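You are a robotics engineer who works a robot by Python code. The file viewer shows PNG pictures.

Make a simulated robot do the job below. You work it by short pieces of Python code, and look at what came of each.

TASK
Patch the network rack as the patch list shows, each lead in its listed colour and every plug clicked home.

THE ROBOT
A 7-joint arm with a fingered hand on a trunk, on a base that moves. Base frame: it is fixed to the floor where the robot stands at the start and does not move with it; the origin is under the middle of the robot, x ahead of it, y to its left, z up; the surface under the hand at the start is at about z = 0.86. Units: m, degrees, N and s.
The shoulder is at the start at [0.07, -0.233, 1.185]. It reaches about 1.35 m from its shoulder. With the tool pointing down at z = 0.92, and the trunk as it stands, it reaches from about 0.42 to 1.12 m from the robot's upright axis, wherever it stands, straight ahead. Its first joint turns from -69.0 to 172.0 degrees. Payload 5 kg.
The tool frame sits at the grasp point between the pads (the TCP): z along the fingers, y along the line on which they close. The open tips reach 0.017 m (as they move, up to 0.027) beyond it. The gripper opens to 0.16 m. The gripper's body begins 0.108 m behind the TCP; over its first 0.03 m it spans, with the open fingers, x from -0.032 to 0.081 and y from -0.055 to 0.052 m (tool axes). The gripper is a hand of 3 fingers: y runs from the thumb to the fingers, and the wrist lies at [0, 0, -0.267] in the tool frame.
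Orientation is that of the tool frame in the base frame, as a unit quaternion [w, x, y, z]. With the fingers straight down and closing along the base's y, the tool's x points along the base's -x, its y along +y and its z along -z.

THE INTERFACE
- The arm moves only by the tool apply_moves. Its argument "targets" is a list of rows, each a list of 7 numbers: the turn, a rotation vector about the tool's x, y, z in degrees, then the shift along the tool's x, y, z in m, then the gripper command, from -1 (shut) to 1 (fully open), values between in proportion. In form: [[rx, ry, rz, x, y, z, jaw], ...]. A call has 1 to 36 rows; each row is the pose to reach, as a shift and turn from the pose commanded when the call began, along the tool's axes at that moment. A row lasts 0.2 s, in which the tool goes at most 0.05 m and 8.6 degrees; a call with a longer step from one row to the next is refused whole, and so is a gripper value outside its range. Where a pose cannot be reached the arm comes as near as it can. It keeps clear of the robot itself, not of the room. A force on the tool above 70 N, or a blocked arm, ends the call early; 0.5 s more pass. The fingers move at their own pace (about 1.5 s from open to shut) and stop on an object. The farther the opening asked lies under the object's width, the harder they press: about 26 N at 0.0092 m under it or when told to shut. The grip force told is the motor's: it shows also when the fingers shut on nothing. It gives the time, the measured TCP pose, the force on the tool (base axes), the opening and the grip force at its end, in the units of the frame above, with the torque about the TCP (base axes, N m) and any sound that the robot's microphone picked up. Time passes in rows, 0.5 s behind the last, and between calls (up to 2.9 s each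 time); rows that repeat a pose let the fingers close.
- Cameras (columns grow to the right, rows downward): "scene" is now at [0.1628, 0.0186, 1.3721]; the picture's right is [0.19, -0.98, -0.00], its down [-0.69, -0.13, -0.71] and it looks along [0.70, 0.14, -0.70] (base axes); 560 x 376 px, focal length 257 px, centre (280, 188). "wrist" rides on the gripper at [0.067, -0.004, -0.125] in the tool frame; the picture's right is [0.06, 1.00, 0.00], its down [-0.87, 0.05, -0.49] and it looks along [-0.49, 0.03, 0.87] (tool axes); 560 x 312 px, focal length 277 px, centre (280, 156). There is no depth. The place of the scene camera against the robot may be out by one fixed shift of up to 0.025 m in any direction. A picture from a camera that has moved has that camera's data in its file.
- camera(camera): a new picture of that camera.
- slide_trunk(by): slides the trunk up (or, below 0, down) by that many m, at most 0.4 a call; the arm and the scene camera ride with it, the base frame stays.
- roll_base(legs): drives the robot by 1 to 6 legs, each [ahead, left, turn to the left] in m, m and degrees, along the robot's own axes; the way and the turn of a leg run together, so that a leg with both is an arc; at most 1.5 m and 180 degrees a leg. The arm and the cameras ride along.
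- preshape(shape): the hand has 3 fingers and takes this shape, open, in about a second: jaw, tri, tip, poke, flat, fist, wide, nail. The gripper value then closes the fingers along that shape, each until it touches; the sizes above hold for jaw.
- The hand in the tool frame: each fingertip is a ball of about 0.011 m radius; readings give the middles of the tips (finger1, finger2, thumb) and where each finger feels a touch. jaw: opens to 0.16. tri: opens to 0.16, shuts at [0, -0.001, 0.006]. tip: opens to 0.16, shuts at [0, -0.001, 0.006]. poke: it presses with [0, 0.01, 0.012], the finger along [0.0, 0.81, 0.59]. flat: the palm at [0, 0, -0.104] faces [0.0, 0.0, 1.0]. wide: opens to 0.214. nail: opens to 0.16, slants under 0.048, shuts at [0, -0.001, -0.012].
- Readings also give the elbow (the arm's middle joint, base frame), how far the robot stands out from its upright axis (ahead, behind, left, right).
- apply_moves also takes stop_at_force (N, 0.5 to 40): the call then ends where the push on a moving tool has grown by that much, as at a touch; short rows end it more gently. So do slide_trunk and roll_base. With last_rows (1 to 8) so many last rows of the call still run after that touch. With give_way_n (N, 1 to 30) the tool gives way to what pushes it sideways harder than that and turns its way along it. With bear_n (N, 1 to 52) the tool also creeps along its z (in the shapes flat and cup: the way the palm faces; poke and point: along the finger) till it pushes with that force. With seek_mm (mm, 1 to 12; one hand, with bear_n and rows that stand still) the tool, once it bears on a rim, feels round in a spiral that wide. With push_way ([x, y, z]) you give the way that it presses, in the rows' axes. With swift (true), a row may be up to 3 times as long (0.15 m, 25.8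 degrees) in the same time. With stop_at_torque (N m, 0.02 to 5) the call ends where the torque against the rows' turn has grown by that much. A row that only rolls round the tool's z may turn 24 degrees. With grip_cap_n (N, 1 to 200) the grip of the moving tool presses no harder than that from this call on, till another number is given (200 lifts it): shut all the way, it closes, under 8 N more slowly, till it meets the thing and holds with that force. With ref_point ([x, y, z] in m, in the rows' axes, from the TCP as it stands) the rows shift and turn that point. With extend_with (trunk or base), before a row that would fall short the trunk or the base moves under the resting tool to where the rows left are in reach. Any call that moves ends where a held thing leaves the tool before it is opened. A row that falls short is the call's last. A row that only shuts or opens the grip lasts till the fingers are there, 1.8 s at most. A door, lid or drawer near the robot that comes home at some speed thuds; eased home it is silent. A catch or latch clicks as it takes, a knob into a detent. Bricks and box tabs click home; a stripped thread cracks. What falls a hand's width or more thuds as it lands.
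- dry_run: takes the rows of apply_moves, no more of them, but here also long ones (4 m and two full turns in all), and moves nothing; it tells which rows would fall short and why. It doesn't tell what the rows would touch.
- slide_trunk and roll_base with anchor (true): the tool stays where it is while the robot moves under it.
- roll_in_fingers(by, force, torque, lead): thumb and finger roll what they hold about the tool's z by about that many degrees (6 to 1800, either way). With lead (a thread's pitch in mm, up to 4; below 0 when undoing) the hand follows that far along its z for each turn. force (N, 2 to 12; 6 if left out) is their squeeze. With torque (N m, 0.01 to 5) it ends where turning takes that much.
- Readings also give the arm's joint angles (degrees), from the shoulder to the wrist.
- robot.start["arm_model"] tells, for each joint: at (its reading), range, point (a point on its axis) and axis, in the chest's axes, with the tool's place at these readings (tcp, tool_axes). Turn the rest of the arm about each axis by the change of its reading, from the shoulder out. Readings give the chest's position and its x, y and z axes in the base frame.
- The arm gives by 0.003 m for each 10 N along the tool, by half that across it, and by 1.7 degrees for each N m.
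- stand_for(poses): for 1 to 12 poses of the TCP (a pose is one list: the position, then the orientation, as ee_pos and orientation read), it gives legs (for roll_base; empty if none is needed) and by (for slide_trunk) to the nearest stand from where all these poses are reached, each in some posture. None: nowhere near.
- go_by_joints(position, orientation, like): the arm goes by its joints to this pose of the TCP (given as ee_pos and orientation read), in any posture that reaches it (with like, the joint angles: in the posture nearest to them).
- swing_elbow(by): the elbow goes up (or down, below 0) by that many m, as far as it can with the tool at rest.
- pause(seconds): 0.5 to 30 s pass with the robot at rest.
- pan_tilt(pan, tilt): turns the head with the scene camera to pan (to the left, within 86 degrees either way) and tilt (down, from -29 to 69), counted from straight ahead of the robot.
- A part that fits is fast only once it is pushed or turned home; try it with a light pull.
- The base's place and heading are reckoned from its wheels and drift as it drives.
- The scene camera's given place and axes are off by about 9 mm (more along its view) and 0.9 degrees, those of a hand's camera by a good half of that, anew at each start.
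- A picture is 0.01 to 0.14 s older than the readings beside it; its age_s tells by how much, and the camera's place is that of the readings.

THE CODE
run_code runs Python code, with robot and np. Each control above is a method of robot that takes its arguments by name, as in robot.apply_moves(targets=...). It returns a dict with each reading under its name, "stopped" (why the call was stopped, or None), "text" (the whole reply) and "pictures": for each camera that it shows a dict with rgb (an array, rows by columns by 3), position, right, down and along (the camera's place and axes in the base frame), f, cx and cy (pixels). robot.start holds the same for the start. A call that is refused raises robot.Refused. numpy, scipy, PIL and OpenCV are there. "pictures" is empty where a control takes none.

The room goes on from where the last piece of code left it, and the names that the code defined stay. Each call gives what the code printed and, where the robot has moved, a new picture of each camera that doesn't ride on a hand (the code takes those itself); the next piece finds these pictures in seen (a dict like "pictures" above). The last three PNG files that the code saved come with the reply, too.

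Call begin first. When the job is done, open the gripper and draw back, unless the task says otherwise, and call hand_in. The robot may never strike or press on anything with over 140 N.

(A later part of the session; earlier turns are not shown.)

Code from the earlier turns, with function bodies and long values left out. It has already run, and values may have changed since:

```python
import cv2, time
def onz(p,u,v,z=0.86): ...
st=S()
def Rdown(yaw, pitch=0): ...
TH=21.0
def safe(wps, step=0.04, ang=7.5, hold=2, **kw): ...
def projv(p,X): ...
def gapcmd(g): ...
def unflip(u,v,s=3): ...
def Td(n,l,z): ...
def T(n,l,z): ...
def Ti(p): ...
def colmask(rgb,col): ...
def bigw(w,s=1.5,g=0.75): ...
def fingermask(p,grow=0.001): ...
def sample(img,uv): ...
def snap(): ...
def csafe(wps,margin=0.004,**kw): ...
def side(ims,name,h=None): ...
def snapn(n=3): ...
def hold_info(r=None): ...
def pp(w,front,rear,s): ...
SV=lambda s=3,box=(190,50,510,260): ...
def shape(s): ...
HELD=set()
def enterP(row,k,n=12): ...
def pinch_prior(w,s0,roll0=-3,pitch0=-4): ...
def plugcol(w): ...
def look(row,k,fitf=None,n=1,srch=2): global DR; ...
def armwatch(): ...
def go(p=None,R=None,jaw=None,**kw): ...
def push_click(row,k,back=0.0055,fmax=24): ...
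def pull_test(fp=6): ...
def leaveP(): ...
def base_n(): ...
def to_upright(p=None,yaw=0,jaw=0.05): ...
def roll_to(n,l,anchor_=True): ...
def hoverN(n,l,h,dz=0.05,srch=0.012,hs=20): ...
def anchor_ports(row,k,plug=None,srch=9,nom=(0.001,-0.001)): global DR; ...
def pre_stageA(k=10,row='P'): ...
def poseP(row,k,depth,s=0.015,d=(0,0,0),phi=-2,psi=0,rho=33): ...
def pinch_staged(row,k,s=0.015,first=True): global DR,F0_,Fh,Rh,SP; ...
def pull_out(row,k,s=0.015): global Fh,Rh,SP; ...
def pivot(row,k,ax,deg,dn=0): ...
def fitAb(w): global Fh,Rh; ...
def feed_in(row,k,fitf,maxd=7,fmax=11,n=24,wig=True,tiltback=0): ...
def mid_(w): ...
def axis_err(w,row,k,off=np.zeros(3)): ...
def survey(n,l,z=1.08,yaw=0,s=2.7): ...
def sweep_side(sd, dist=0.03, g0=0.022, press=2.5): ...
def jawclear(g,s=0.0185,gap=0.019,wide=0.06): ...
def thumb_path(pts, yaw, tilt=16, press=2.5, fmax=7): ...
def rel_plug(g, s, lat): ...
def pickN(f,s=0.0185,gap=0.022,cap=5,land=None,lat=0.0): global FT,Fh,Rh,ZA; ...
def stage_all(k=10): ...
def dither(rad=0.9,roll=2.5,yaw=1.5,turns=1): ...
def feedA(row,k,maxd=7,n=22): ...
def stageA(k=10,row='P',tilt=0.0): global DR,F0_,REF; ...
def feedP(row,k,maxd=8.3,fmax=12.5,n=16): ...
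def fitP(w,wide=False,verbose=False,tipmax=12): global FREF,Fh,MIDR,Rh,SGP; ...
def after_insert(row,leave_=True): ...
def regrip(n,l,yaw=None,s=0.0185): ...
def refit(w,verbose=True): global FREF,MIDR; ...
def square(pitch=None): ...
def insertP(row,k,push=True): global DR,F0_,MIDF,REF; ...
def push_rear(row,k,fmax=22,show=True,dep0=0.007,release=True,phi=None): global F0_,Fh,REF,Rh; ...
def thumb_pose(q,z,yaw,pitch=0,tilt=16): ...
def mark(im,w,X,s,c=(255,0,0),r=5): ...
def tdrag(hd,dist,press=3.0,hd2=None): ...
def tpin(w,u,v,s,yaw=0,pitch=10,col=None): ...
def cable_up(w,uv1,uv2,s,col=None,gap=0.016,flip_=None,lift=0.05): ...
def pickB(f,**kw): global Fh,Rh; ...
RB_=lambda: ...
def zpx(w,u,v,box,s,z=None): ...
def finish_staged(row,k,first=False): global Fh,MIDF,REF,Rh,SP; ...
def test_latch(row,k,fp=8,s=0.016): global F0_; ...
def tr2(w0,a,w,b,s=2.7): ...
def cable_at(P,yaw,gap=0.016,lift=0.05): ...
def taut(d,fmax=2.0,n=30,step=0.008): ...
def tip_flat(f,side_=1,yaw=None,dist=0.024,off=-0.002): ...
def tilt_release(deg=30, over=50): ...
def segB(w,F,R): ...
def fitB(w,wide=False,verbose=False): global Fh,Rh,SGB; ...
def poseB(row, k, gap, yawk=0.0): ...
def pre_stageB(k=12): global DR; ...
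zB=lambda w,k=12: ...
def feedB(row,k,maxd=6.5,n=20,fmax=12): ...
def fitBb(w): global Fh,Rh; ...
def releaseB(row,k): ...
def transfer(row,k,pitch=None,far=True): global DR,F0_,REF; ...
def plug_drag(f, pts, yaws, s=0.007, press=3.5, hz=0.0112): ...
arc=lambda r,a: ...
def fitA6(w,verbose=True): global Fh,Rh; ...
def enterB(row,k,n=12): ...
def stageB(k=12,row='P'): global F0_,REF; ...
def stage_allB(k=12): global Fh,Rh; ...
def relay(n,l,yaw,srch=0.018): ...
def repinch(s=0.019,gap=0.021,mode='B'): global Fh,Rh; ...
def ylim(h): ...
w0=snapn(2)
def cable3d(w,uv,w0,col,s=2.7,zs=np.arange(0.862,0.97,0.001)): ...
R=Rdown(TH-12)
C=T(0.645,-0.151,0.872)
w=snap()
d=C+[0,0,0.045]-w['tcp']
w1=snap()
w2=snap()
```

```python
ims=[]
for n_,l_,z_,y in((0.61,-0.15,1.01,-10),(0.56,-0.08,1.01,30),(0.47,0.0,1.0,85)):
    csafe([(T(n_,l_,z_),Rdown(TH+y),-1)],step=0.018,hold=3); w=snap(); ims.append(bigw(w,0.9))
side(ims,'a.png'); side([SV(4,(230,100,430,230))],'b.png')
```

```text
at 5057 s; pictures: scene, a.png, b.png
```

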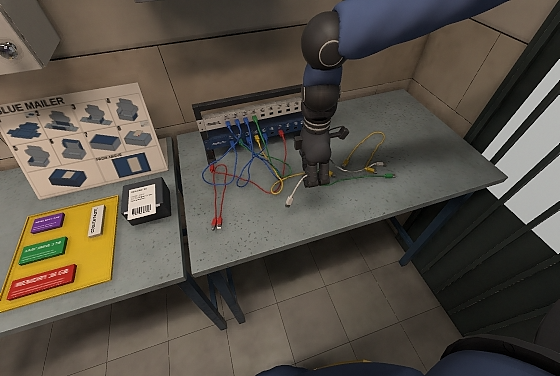

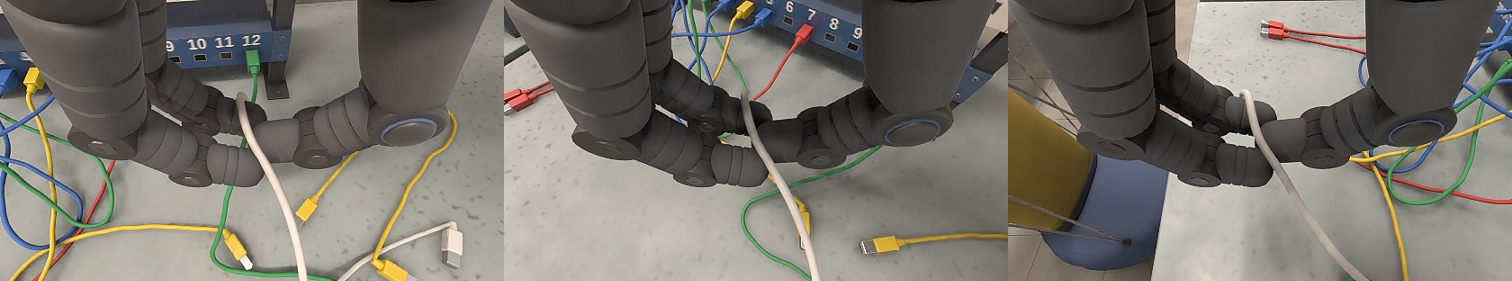

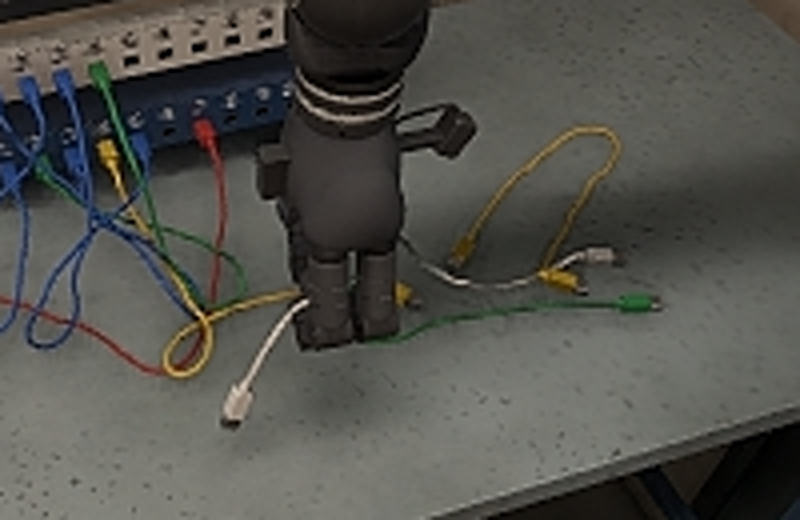

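```python
R=Rdown(TH+95); csafe([(T(0.45,0.0,0.975),R,-1),(T(0.45,-0.03,0.93),R,-1),(T(0.45,-0.06,0.895),R,-1)],step=0.012,hold=1); safe([(T(0.45,-0.065,0.872),R,-1)],step=0.008,stop_at_force=4); go(jaw=gapcmd(0.04),hold=5); go(st.p+[0,0,0.06],hold=1); w1=snap(); w=survey(0.50,-0.22,1.06,0); side([bigw(w1,1.6),SV(3,(230,100,430,230))],'b.png')
```

```text
elbow [ 0.16 -0.47  1.5 ]
at 5072 s; pictures: scene, a.png, b.png
```

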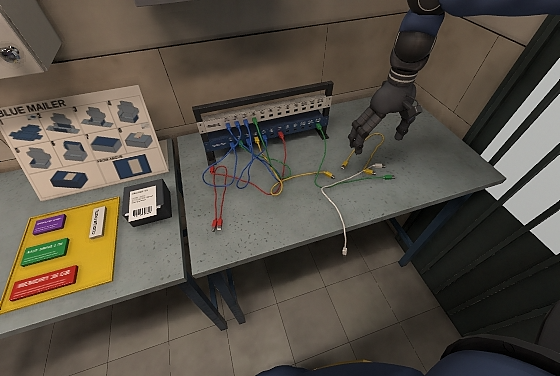

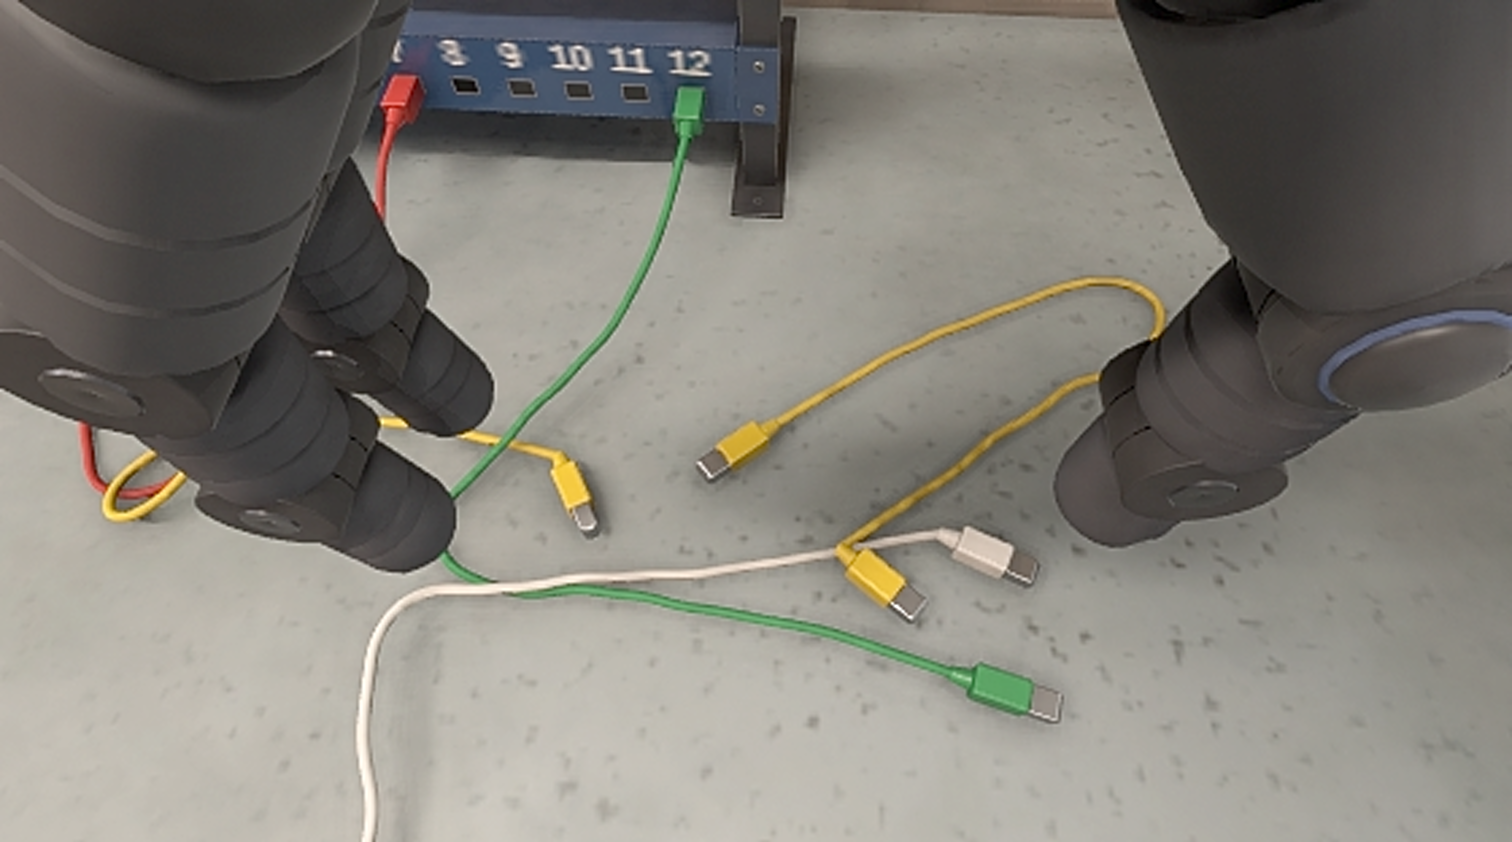

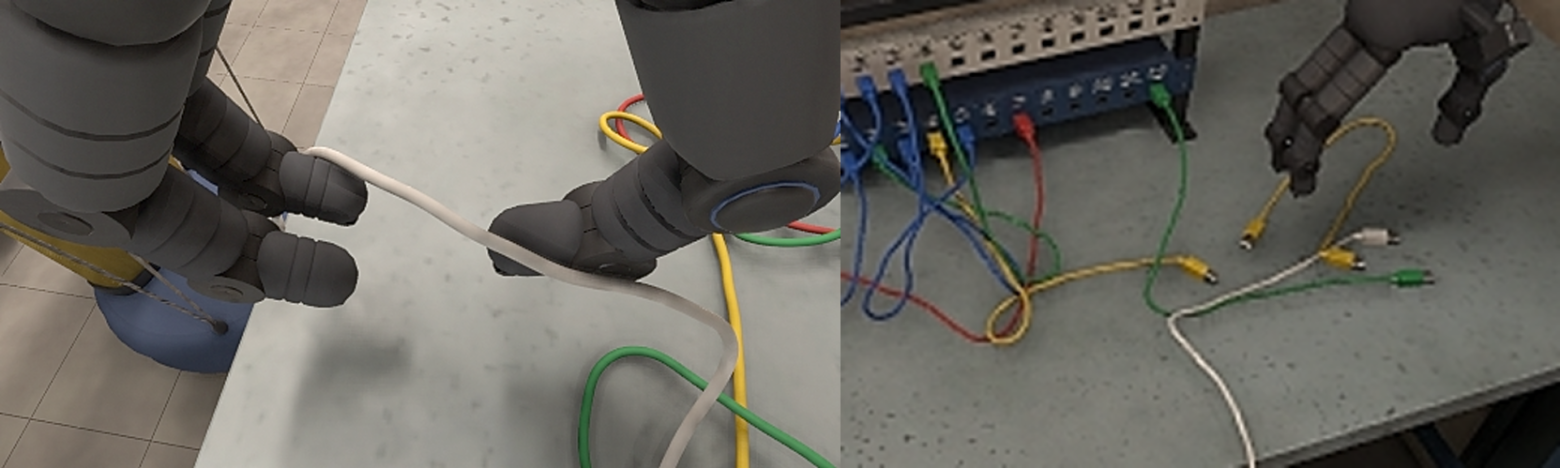

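```python
WS=w; w=survey(0.41,-0.05,0.99,0)
```

```text
elbow [ 0.27 -0.42  1.5 ]
at 5076 s; pictures: scene, a.png
```

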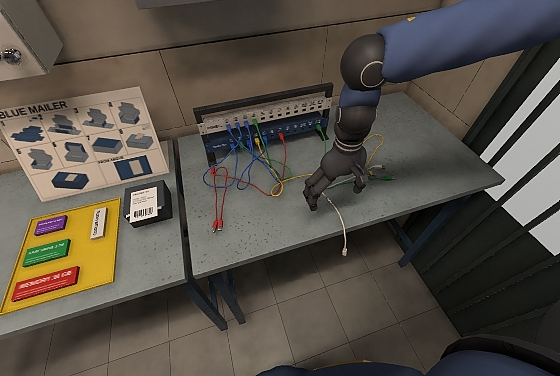

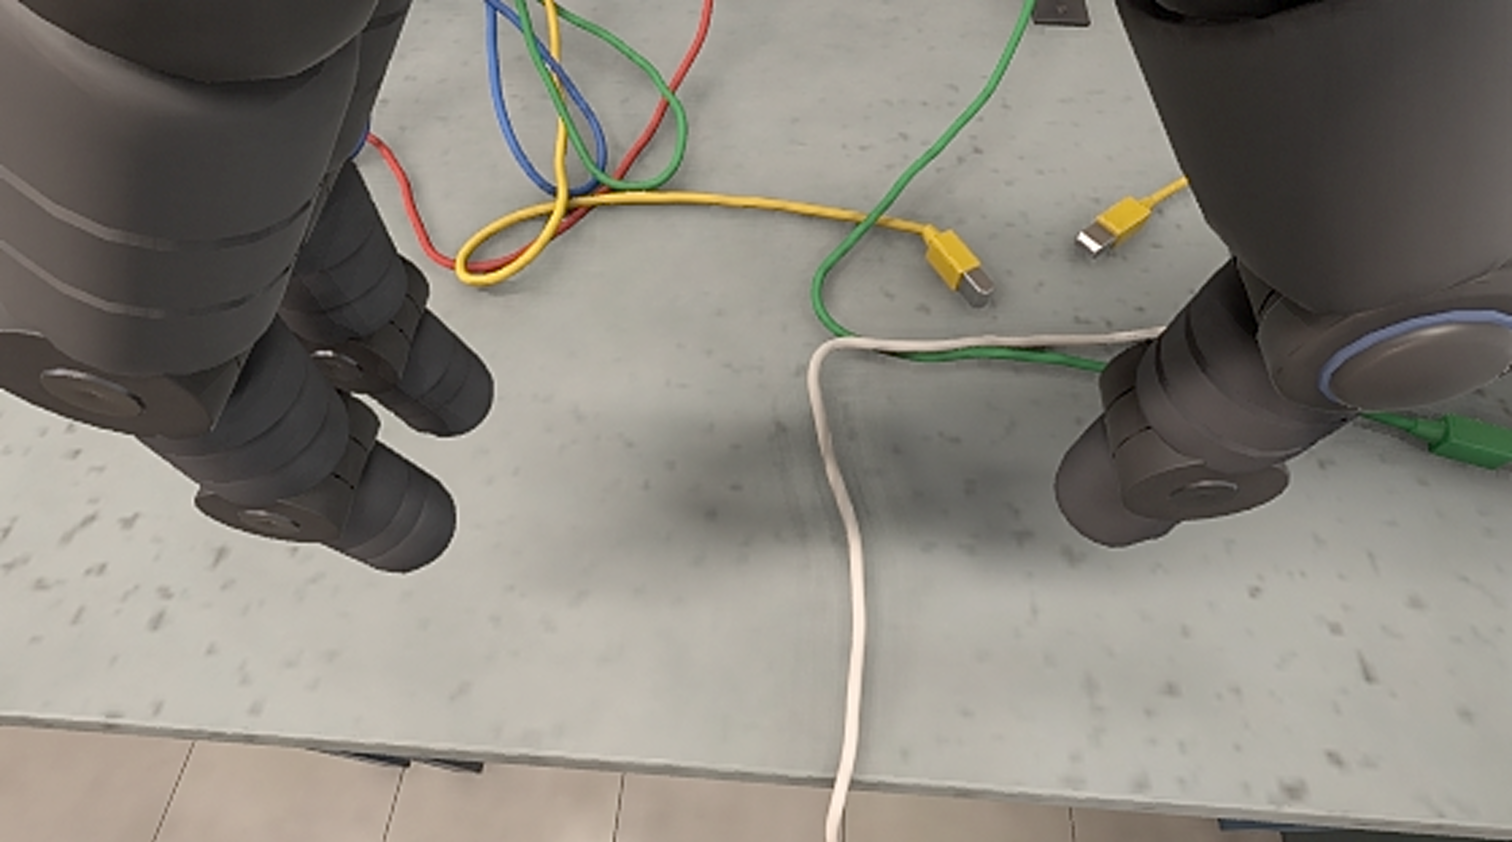

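```python
w0=tpin(w,856,680,2.7,yaw=0,pitch=0); w1=tdrag(25,0.18,3.5,75); side([bigw(w0,1.4),bigw(w1,1.4)],'b.png'); go(st.p+Td(0,0,0.03),hold=0); w=survey(0.43,0.0,1.0,0)
```

```text
corr [-4.  3.  0.] 0.9
thumb z over table 17.7 [-0.2 -1.3  5.2]
None [-0.2 -1.6  4.2] [0.5059 0.0976 0.8916]
elbow [ 0.32 -0.38  1.49]
at 5098 s; pictures: scene, b.png, a.png
```

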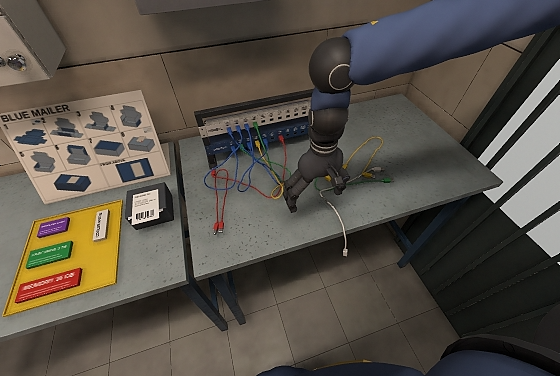

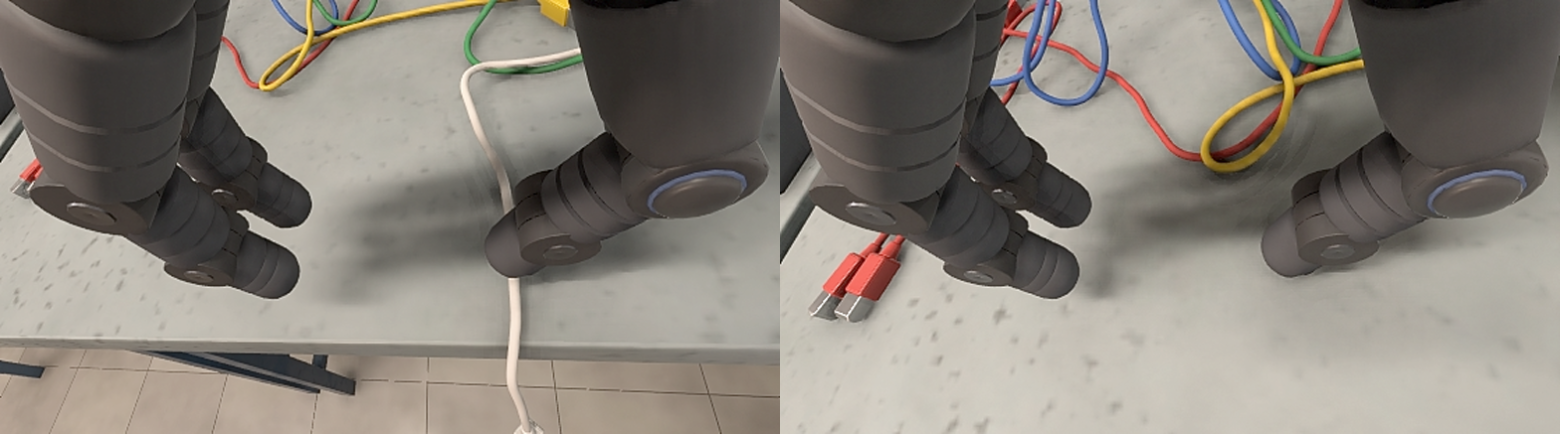

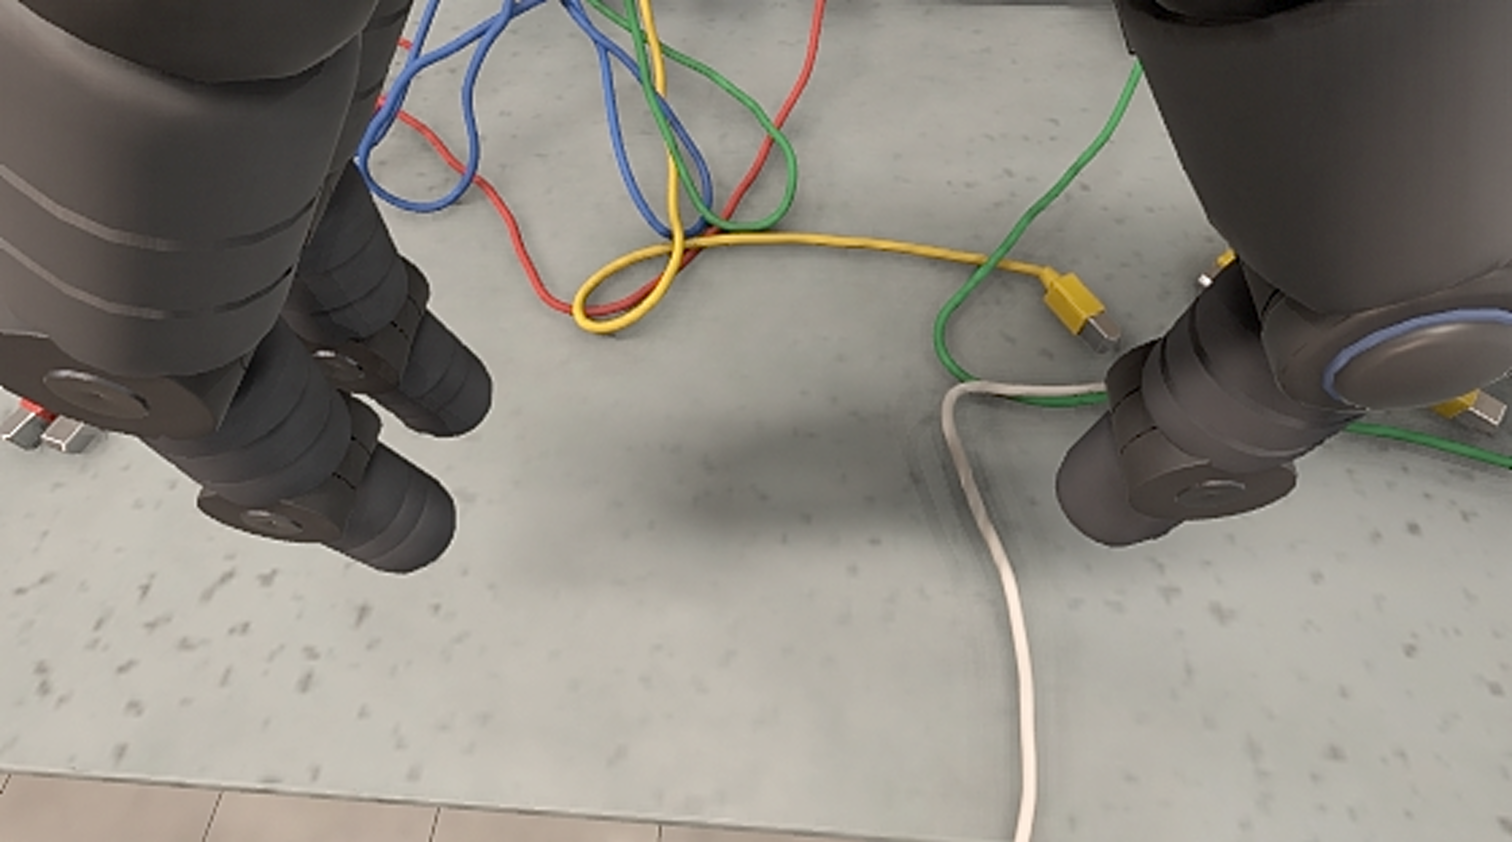

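```python
P,sc=cable3d(w,(1020,650),w0,'white',zs=np.arange(0.862,0.90,0.001)); print(P,sc); w=cable_at(P,3,gap=0.024,lift=0.06); ims=[]
csafe([(T(0.43,-0.07,1.02),Rdown(TH),-1),(T(0.52,-0.03,1.02),Rdown(TH-20),-1)],step=0.018,hold=4); w=snap(); side([bigw(w,1.6),SV(3,(230,100,430,270))],'b.png')
```

```text
[ 0.4219 -0.0801  0.879 ] 0.96
z 0.8595
gap 0.0241 F 0.1 [ 23.6  22.6 -24.3] [[16.0, 20.0, -1.0], [-14.0, 18.0, -1.0], [0.0, -24.0, -1.0]]
gap 0.0001 F 4.1 [  7.1   4.2 -11.4] [[15.0, 6.0, -2.0], None, [0.0, -10.0, -3.0]]
gap 0.0001 F 3.9 [  7.1   4.2 -10.4] []
at 5120 s; pictures: scene, a.png, b.png
```

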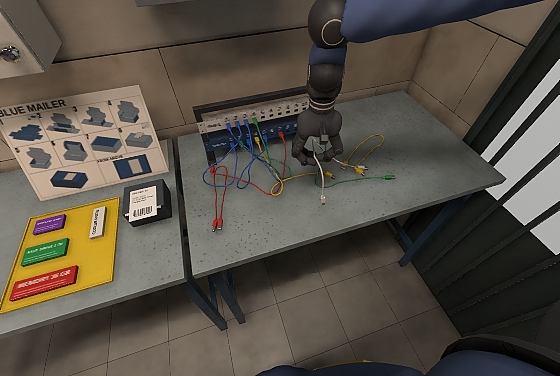

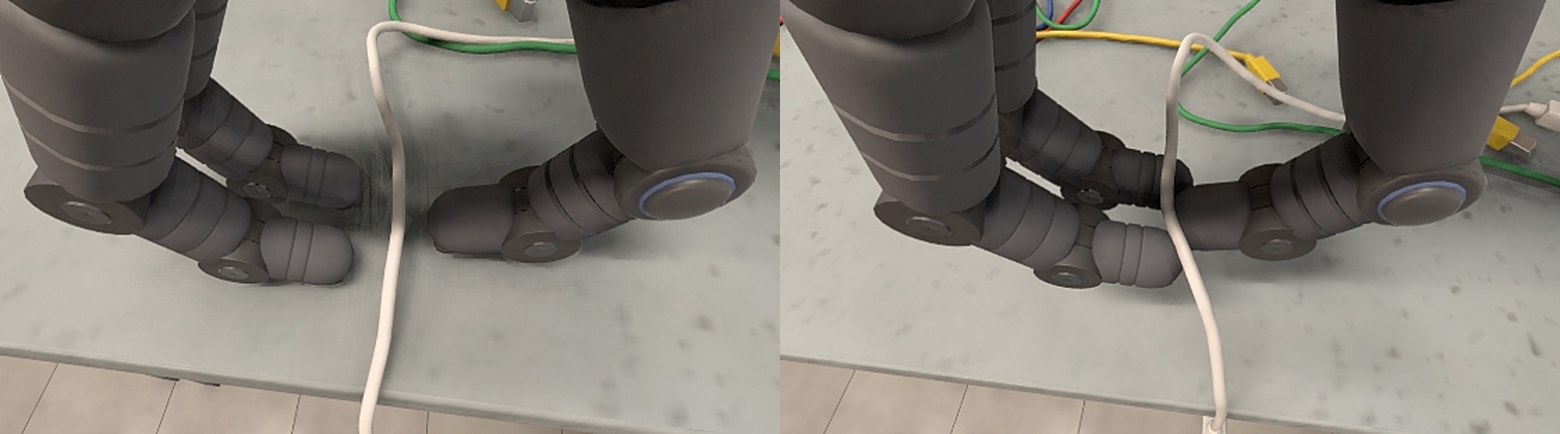

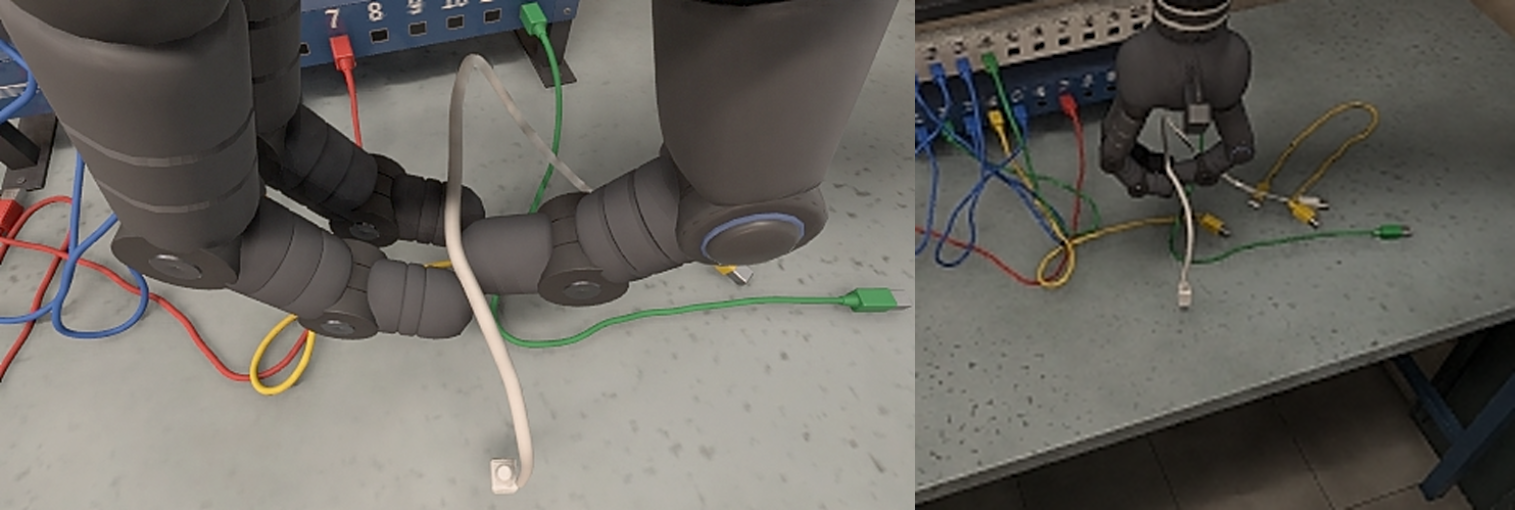

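```python
csafe([(T(0.47,-0.02,1.02),Rdown(TH-60),-1),(T(0.45,-0.01,1.01),Rdown(TH-95),-1)],step=0.018,hold=4); a=SV(3,(230,100,430,250)); R=Rdown(TH-95)
csafe([(T(0.45,-0.03,0.97),R,-1),(T(0.45,-0.06,0.925),R,-1),(T(0.455,-0.075,0.895),R,-1)],step=0.012,hold=1); safe([(T(0.455,-0.08,0.878),R,-1)],step=0.008,stop_at_force=4); b=SV(3,(230,100,430,250)); go(st.p+[0,0,0.012],jaw=gapcmd(0.10),hold=6); w1=snap(); side([a,b],'b.png'); side([bigw(w1,2)],'a.png')
```

```text
at 5135 s; pictures: scene, b.png, a.png
```

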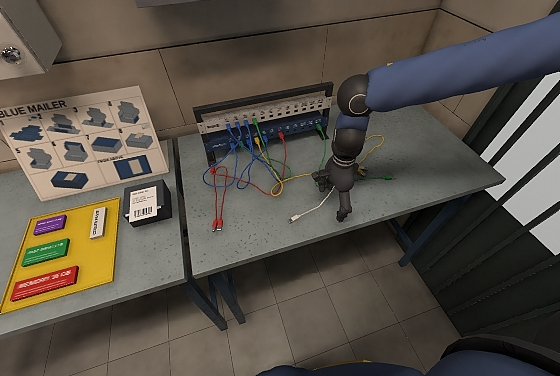

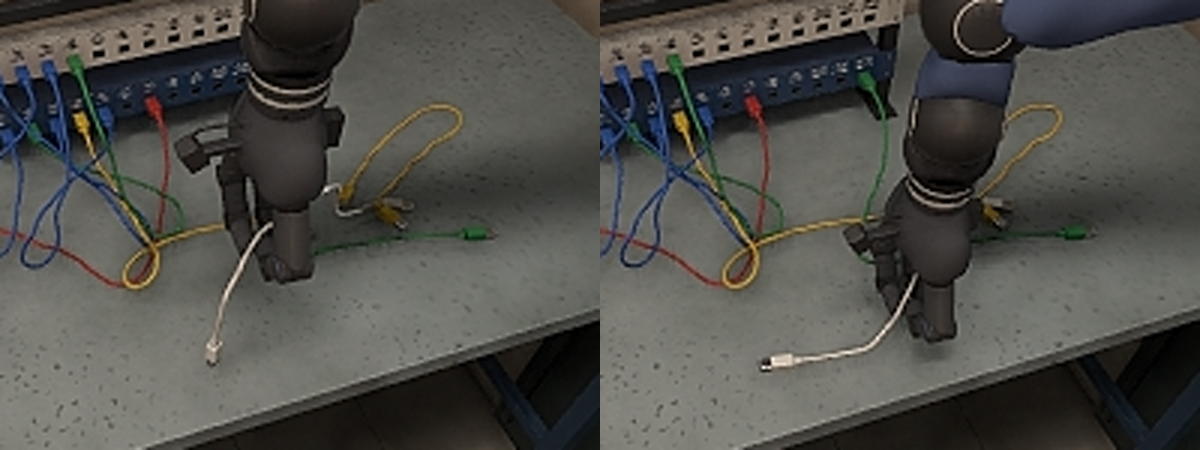

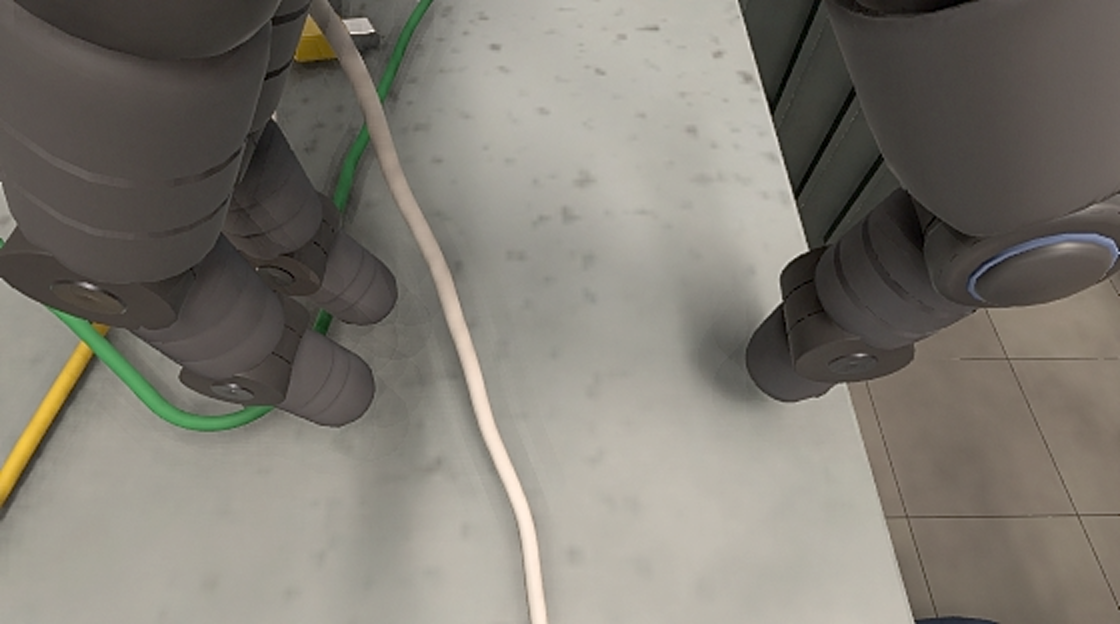

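```python
go(st.p+[0,0,0.07],hold=0); COL='yellow'; w=survey(0.55,-0.22,1.0,0); side([SV(3,(230,100,430,250))],'b.png')
```

```text
elbow [ 0.21 -0.46  1.48]
at 5140 s; pictures: scene, a.png, b.png
```

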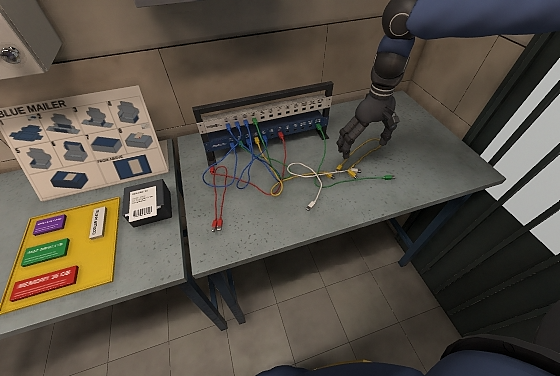

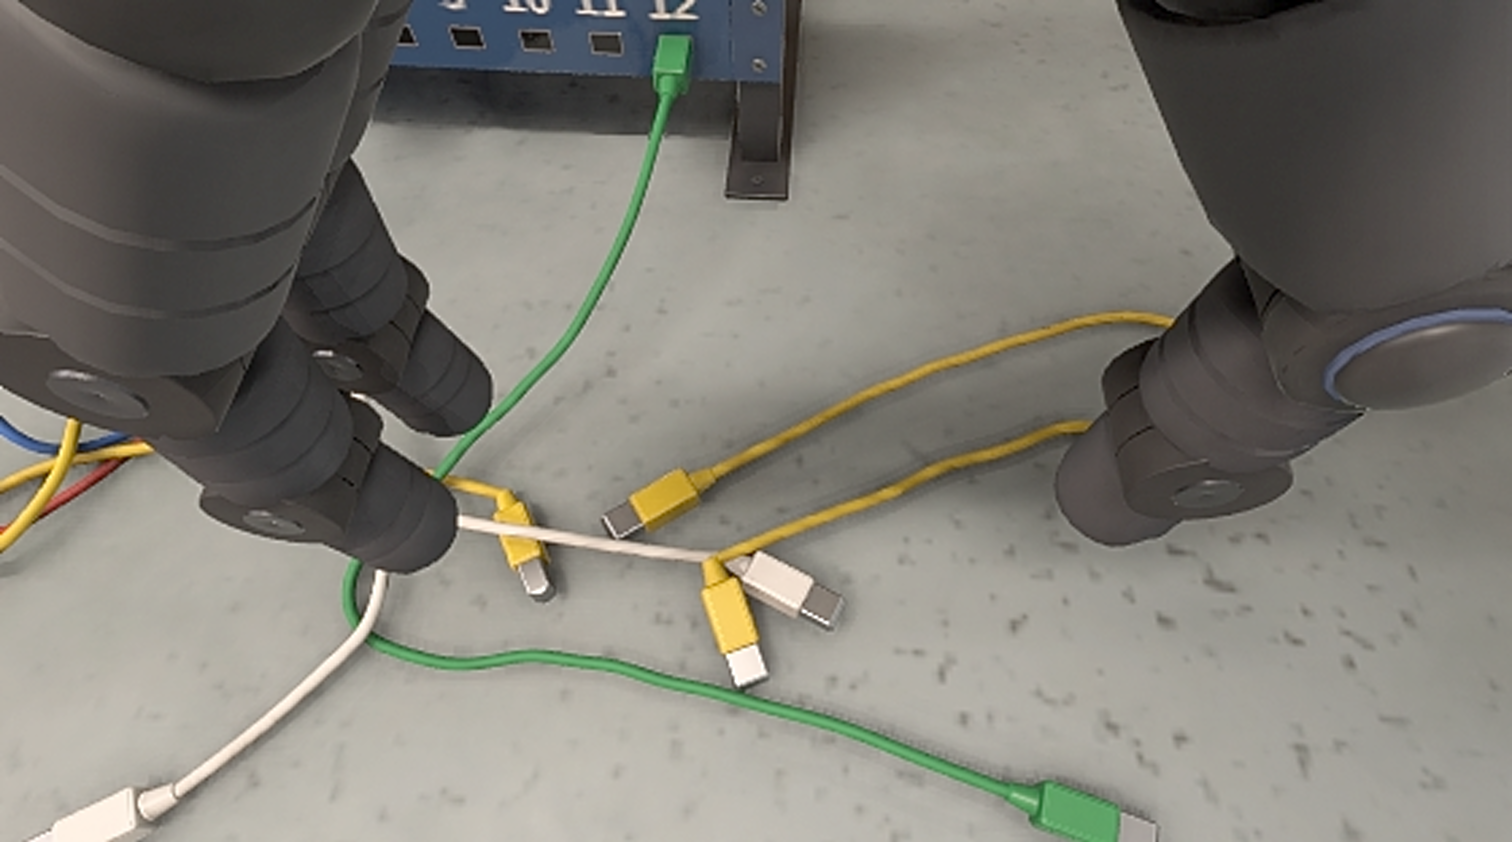

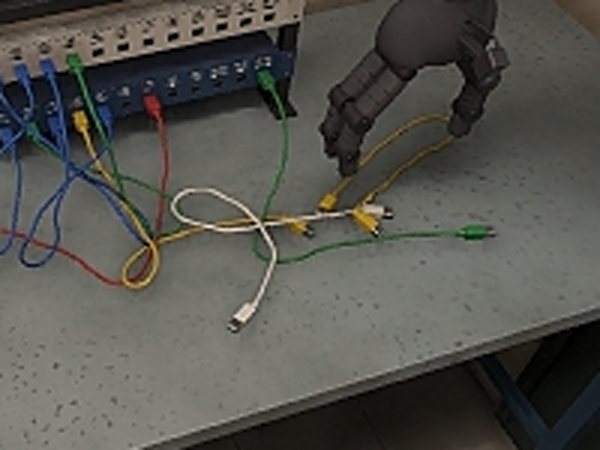

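```python
import inspect,time
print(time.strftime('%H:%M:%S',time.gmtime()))
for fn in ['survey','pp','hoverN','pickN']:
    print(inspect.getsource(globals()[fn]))
w=survey(0.55,-0.22,1.0,0)
```

```text
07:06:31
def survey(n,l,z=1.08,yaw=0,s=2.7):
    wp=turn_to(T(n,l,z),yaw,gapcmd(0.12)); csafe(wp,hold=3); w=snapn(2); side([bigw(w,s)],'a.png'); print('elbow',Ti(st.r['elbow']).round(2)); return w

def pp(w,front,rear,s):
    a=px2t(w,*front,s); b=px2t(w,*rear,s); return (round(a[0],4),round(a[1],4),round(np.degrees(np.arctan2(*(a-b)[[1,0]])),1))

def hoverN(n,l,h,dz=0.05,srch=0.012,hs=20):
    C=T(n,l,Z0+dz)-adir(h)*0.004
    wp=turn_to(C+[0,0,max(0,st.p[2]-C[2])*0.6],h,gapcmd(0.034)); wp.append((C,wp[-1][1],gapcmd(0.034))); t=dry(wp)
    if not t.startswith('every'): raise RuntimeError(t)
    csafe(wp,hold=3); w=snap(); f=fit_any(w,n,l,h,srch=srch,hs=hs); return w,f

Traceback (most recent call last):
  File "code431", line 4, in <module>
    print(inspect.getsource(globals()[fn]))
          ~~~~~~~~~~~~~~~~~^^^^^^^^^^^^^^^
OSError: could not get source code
at 5140 s; pictures: none, as the robot has not moved
```

```python
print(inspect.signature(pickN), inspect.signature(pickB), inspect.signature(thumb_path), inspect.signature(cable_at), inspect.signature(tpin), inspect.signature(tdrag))
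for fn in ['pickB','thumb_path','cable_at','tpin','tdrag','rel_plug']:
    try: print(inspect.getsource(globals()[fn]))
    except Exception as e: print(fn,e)
w=survey(0.55,-0.22,1.0,0)
```

```text
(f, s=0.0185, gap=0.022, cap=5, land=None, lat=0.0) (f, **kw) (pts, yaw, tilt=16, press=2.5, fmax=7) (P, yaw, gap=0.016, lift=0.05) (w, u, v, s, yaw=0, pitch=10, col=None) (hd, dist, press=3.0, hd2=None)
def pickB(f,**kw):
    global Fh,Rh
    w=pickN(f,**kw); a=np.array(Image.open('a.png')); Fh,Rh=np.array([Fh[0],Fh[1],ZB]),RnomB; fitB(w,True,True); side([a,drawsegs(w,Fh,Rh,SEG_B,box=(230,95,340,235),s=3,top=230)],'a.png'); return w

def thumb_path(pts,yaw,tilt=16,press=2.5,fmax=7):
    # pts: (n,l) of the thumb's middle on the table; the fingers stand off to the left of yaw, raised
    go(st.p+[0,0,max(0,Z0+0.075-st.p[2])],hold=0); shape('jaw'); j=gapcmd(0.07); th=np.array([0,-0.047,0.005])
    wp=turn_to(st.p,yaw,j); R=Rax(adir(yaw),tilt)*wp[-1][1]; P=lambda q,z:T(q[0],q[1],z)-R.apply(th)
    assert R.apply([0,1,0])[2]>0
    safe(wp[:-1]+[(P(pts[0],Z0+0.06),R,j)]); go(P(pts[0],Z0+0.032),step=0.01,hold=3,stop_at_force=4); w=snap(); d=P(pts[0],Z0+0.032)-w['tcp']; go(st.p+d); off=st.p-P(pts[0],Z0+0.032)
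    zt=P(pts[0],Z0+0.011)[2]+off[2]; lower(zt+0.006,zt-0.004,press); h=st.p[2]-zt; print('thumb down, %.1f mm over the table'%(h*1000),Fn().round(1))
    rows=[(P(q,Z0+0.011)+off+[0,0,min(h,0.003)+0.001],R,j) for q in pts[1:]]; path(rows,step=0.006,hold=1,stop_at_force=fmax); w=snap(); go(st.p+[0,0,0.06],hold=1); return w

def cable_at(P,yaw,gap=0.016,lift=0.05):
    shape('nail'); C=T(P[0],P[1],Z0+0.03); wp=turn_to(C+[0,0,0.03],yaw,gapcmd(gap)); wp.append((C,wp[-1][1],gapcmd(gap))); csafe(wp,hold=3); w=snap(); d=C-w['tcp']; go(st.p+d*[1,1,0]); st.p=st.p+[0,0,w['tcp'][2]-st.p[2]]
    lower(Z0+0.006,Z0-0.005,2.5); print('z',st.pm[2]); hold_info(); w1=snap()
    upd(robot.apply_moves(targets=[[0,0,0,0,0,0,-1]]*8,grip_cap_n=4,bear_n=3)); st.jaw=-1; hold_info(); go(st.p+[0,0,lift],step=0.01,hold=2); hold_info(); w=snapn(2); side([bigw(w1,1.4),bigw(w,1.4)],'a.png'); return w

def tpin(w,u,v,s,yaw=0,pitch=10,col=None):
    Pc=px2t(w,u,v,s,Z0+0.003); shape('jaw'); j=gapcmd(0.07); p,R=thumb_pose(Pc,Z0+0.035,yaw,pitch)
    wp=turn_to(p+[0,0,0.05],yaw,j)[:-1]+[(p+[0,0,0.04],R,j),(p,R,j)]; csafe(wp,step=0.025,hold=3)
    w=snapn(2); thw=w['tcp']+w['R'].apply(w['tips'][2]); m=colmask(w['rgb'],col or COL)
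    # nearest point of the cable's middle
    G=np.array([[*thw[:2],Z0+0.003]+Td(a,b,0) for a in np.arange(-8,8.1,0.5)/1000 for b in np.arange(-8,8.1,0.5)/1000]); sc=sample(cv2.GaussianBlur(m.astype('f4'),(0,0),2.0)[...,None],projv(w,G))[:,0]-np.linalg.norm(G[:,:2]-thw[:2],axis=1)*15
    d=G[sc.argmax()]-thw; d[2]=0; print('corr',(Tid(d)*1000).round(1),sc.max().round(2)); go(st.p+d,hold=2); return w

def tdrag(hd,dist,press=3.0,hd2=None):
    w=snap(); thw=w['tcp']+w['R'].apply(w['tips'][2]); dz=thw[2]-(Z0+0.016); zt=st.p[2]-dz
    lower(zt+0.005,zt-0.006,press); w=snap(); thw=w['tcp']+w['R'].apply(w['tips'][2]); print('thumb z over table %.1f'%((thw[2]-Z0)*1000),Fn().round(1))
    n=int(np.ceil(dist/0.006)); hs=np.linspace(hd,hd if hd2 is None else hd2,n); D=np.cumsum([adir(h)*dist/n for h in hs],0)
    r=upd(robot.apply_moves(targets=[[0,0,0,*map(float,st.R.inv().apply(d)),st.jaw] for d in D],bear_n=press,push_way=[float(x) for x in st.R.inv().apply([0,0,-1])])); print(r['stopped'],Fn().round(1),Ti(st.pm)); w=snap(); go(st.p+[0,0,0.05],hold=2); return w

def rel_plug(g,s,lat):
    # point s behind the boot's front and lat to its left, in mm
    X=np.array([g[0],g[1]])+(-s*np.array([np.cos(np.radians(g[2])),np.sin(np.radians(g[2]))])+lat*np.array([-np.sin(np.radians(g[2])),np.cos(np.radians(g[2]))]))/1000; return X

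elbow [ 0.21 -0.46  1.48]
at 5141 s; pictures: scene, a.png
```

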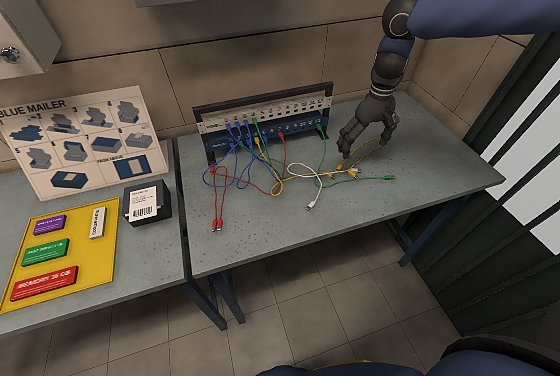

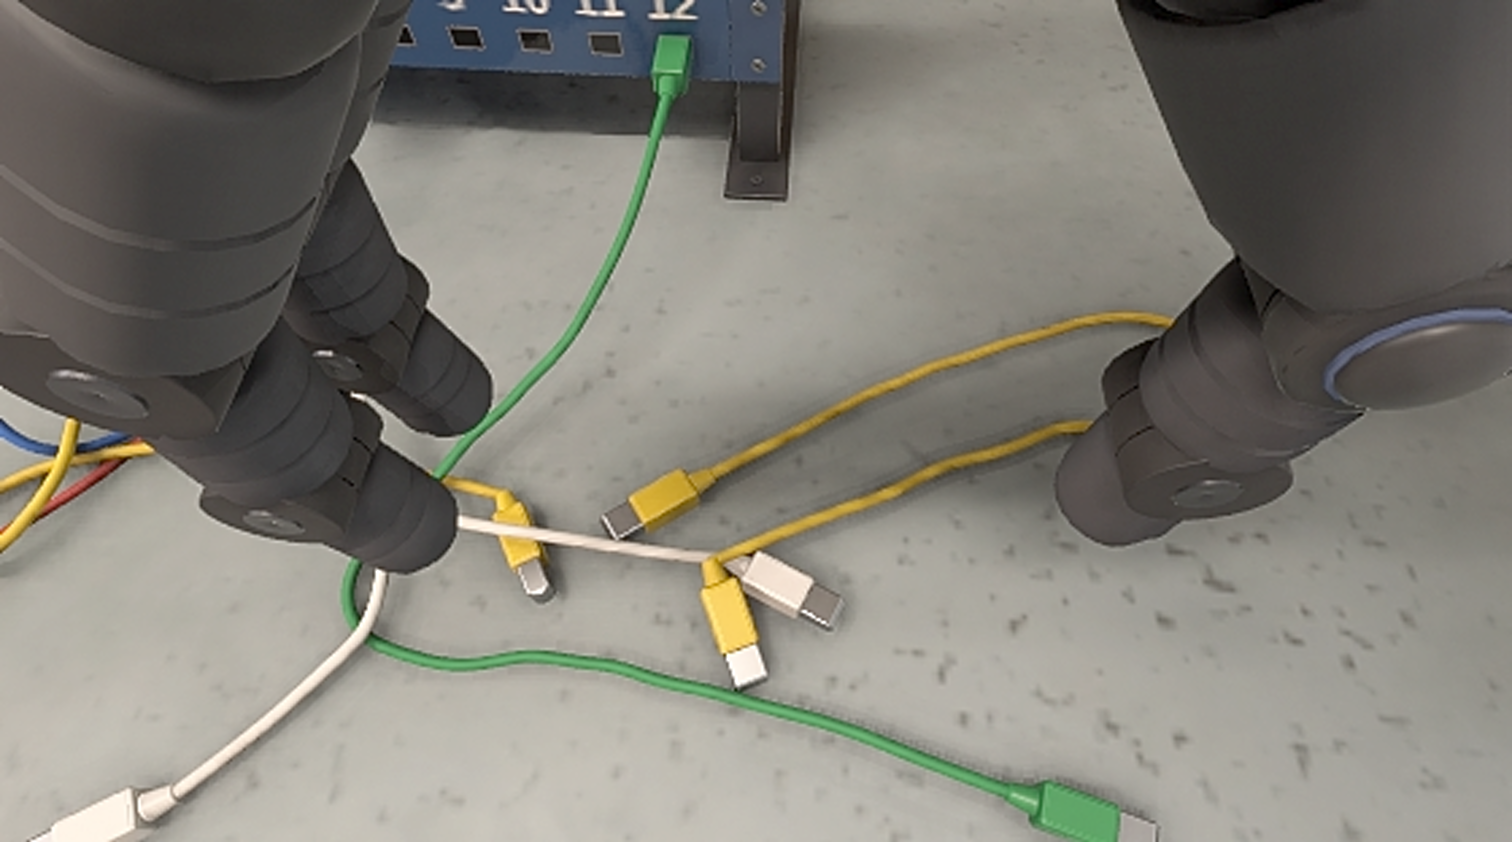

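```python
COL='yellow'
g=pp(w,(640,513),(692,487),2.7); print(g)
shape('nail'); w,f=hoverN(*g); print(f); print(w['tips'])
```

```text
(np.float64(0.5901), np.float64(-0.1695), np.float64(122.5))
flat (0.5894, -0.1704, 126.0, 929.8, 0) side (0.5906, -0.1709, 124.6, 831.4, 90)
(0.5894, -0.1704, 126.0, 929.8, 0)
[[ 0.0152  0.0276 -0.012 ]
 [-0.0143  0.0273 -0.0117]
 [ 0.     -0.0288 -0.0132]]
at 5148 s; pictures: scene
```

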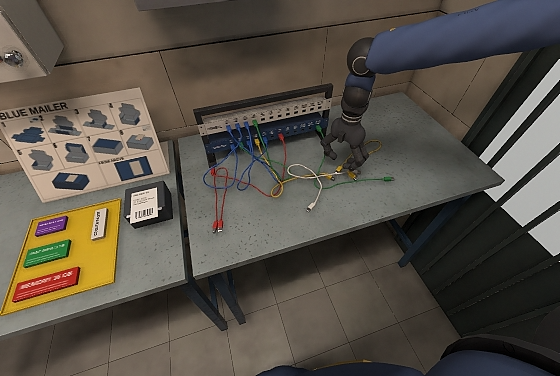

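```python
side([bigw(w,2.7)],'a.png')
```

```text
at 5148 s; pictures: a.png
```

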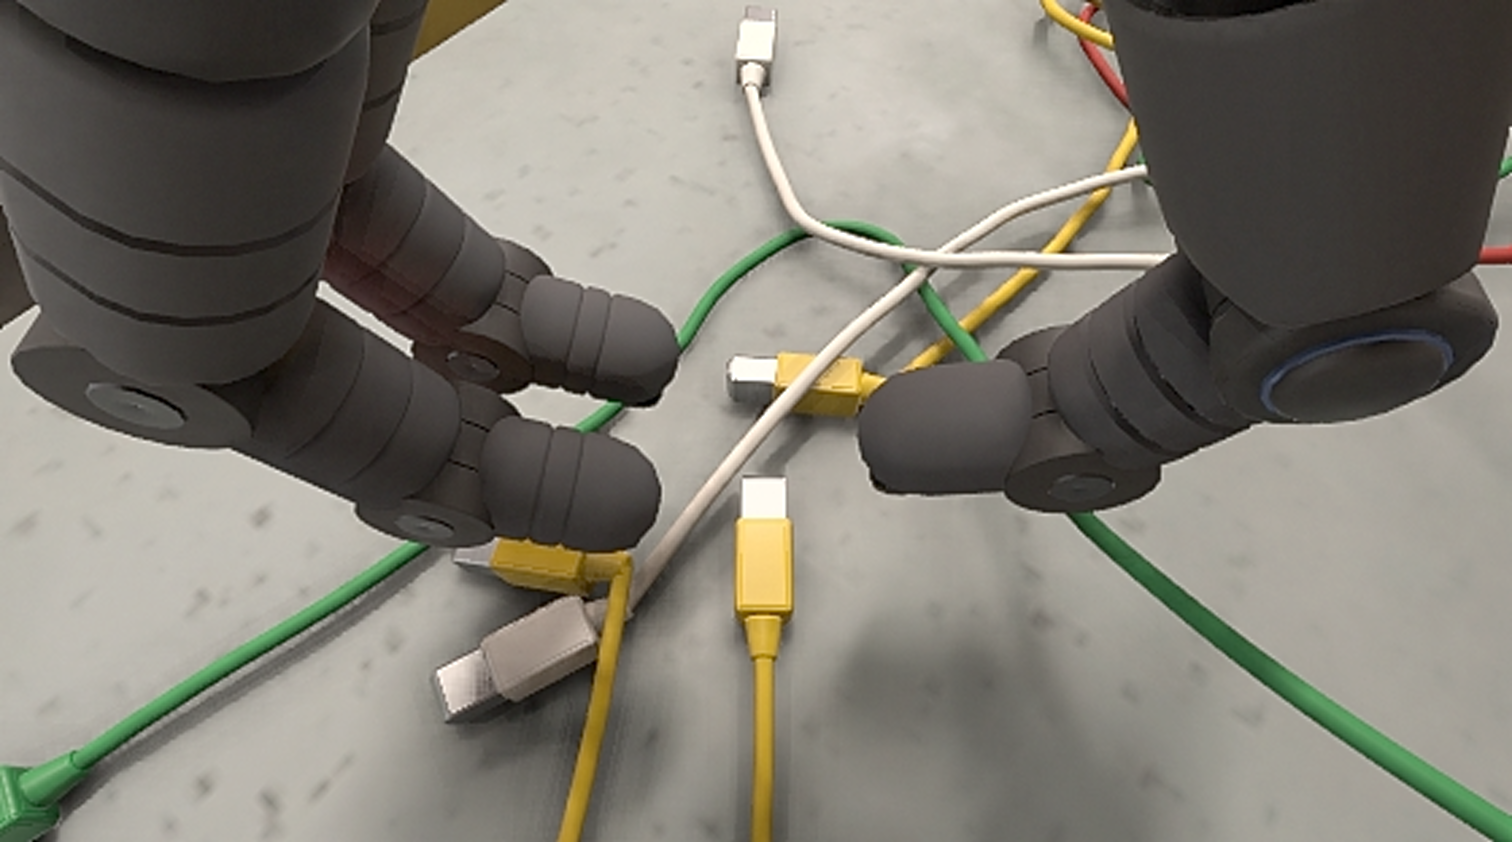

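```python
w=tpin(w,764,760,2.7,yaw=126,pitch=10); w=tdrag(-45,0.05); w=snapn(2); side([bigw(w,2.7)],'a.png')
```

```text
corr [-1.5 -0.5  0. ] 0.9
thumb z over table 17.7 [1.1 0.1 3.6]
None [-1.   1.3  3.4] [ 0.6181 -0.2759  0.8958]
at 5162 s; pictures: scene, a.png
```

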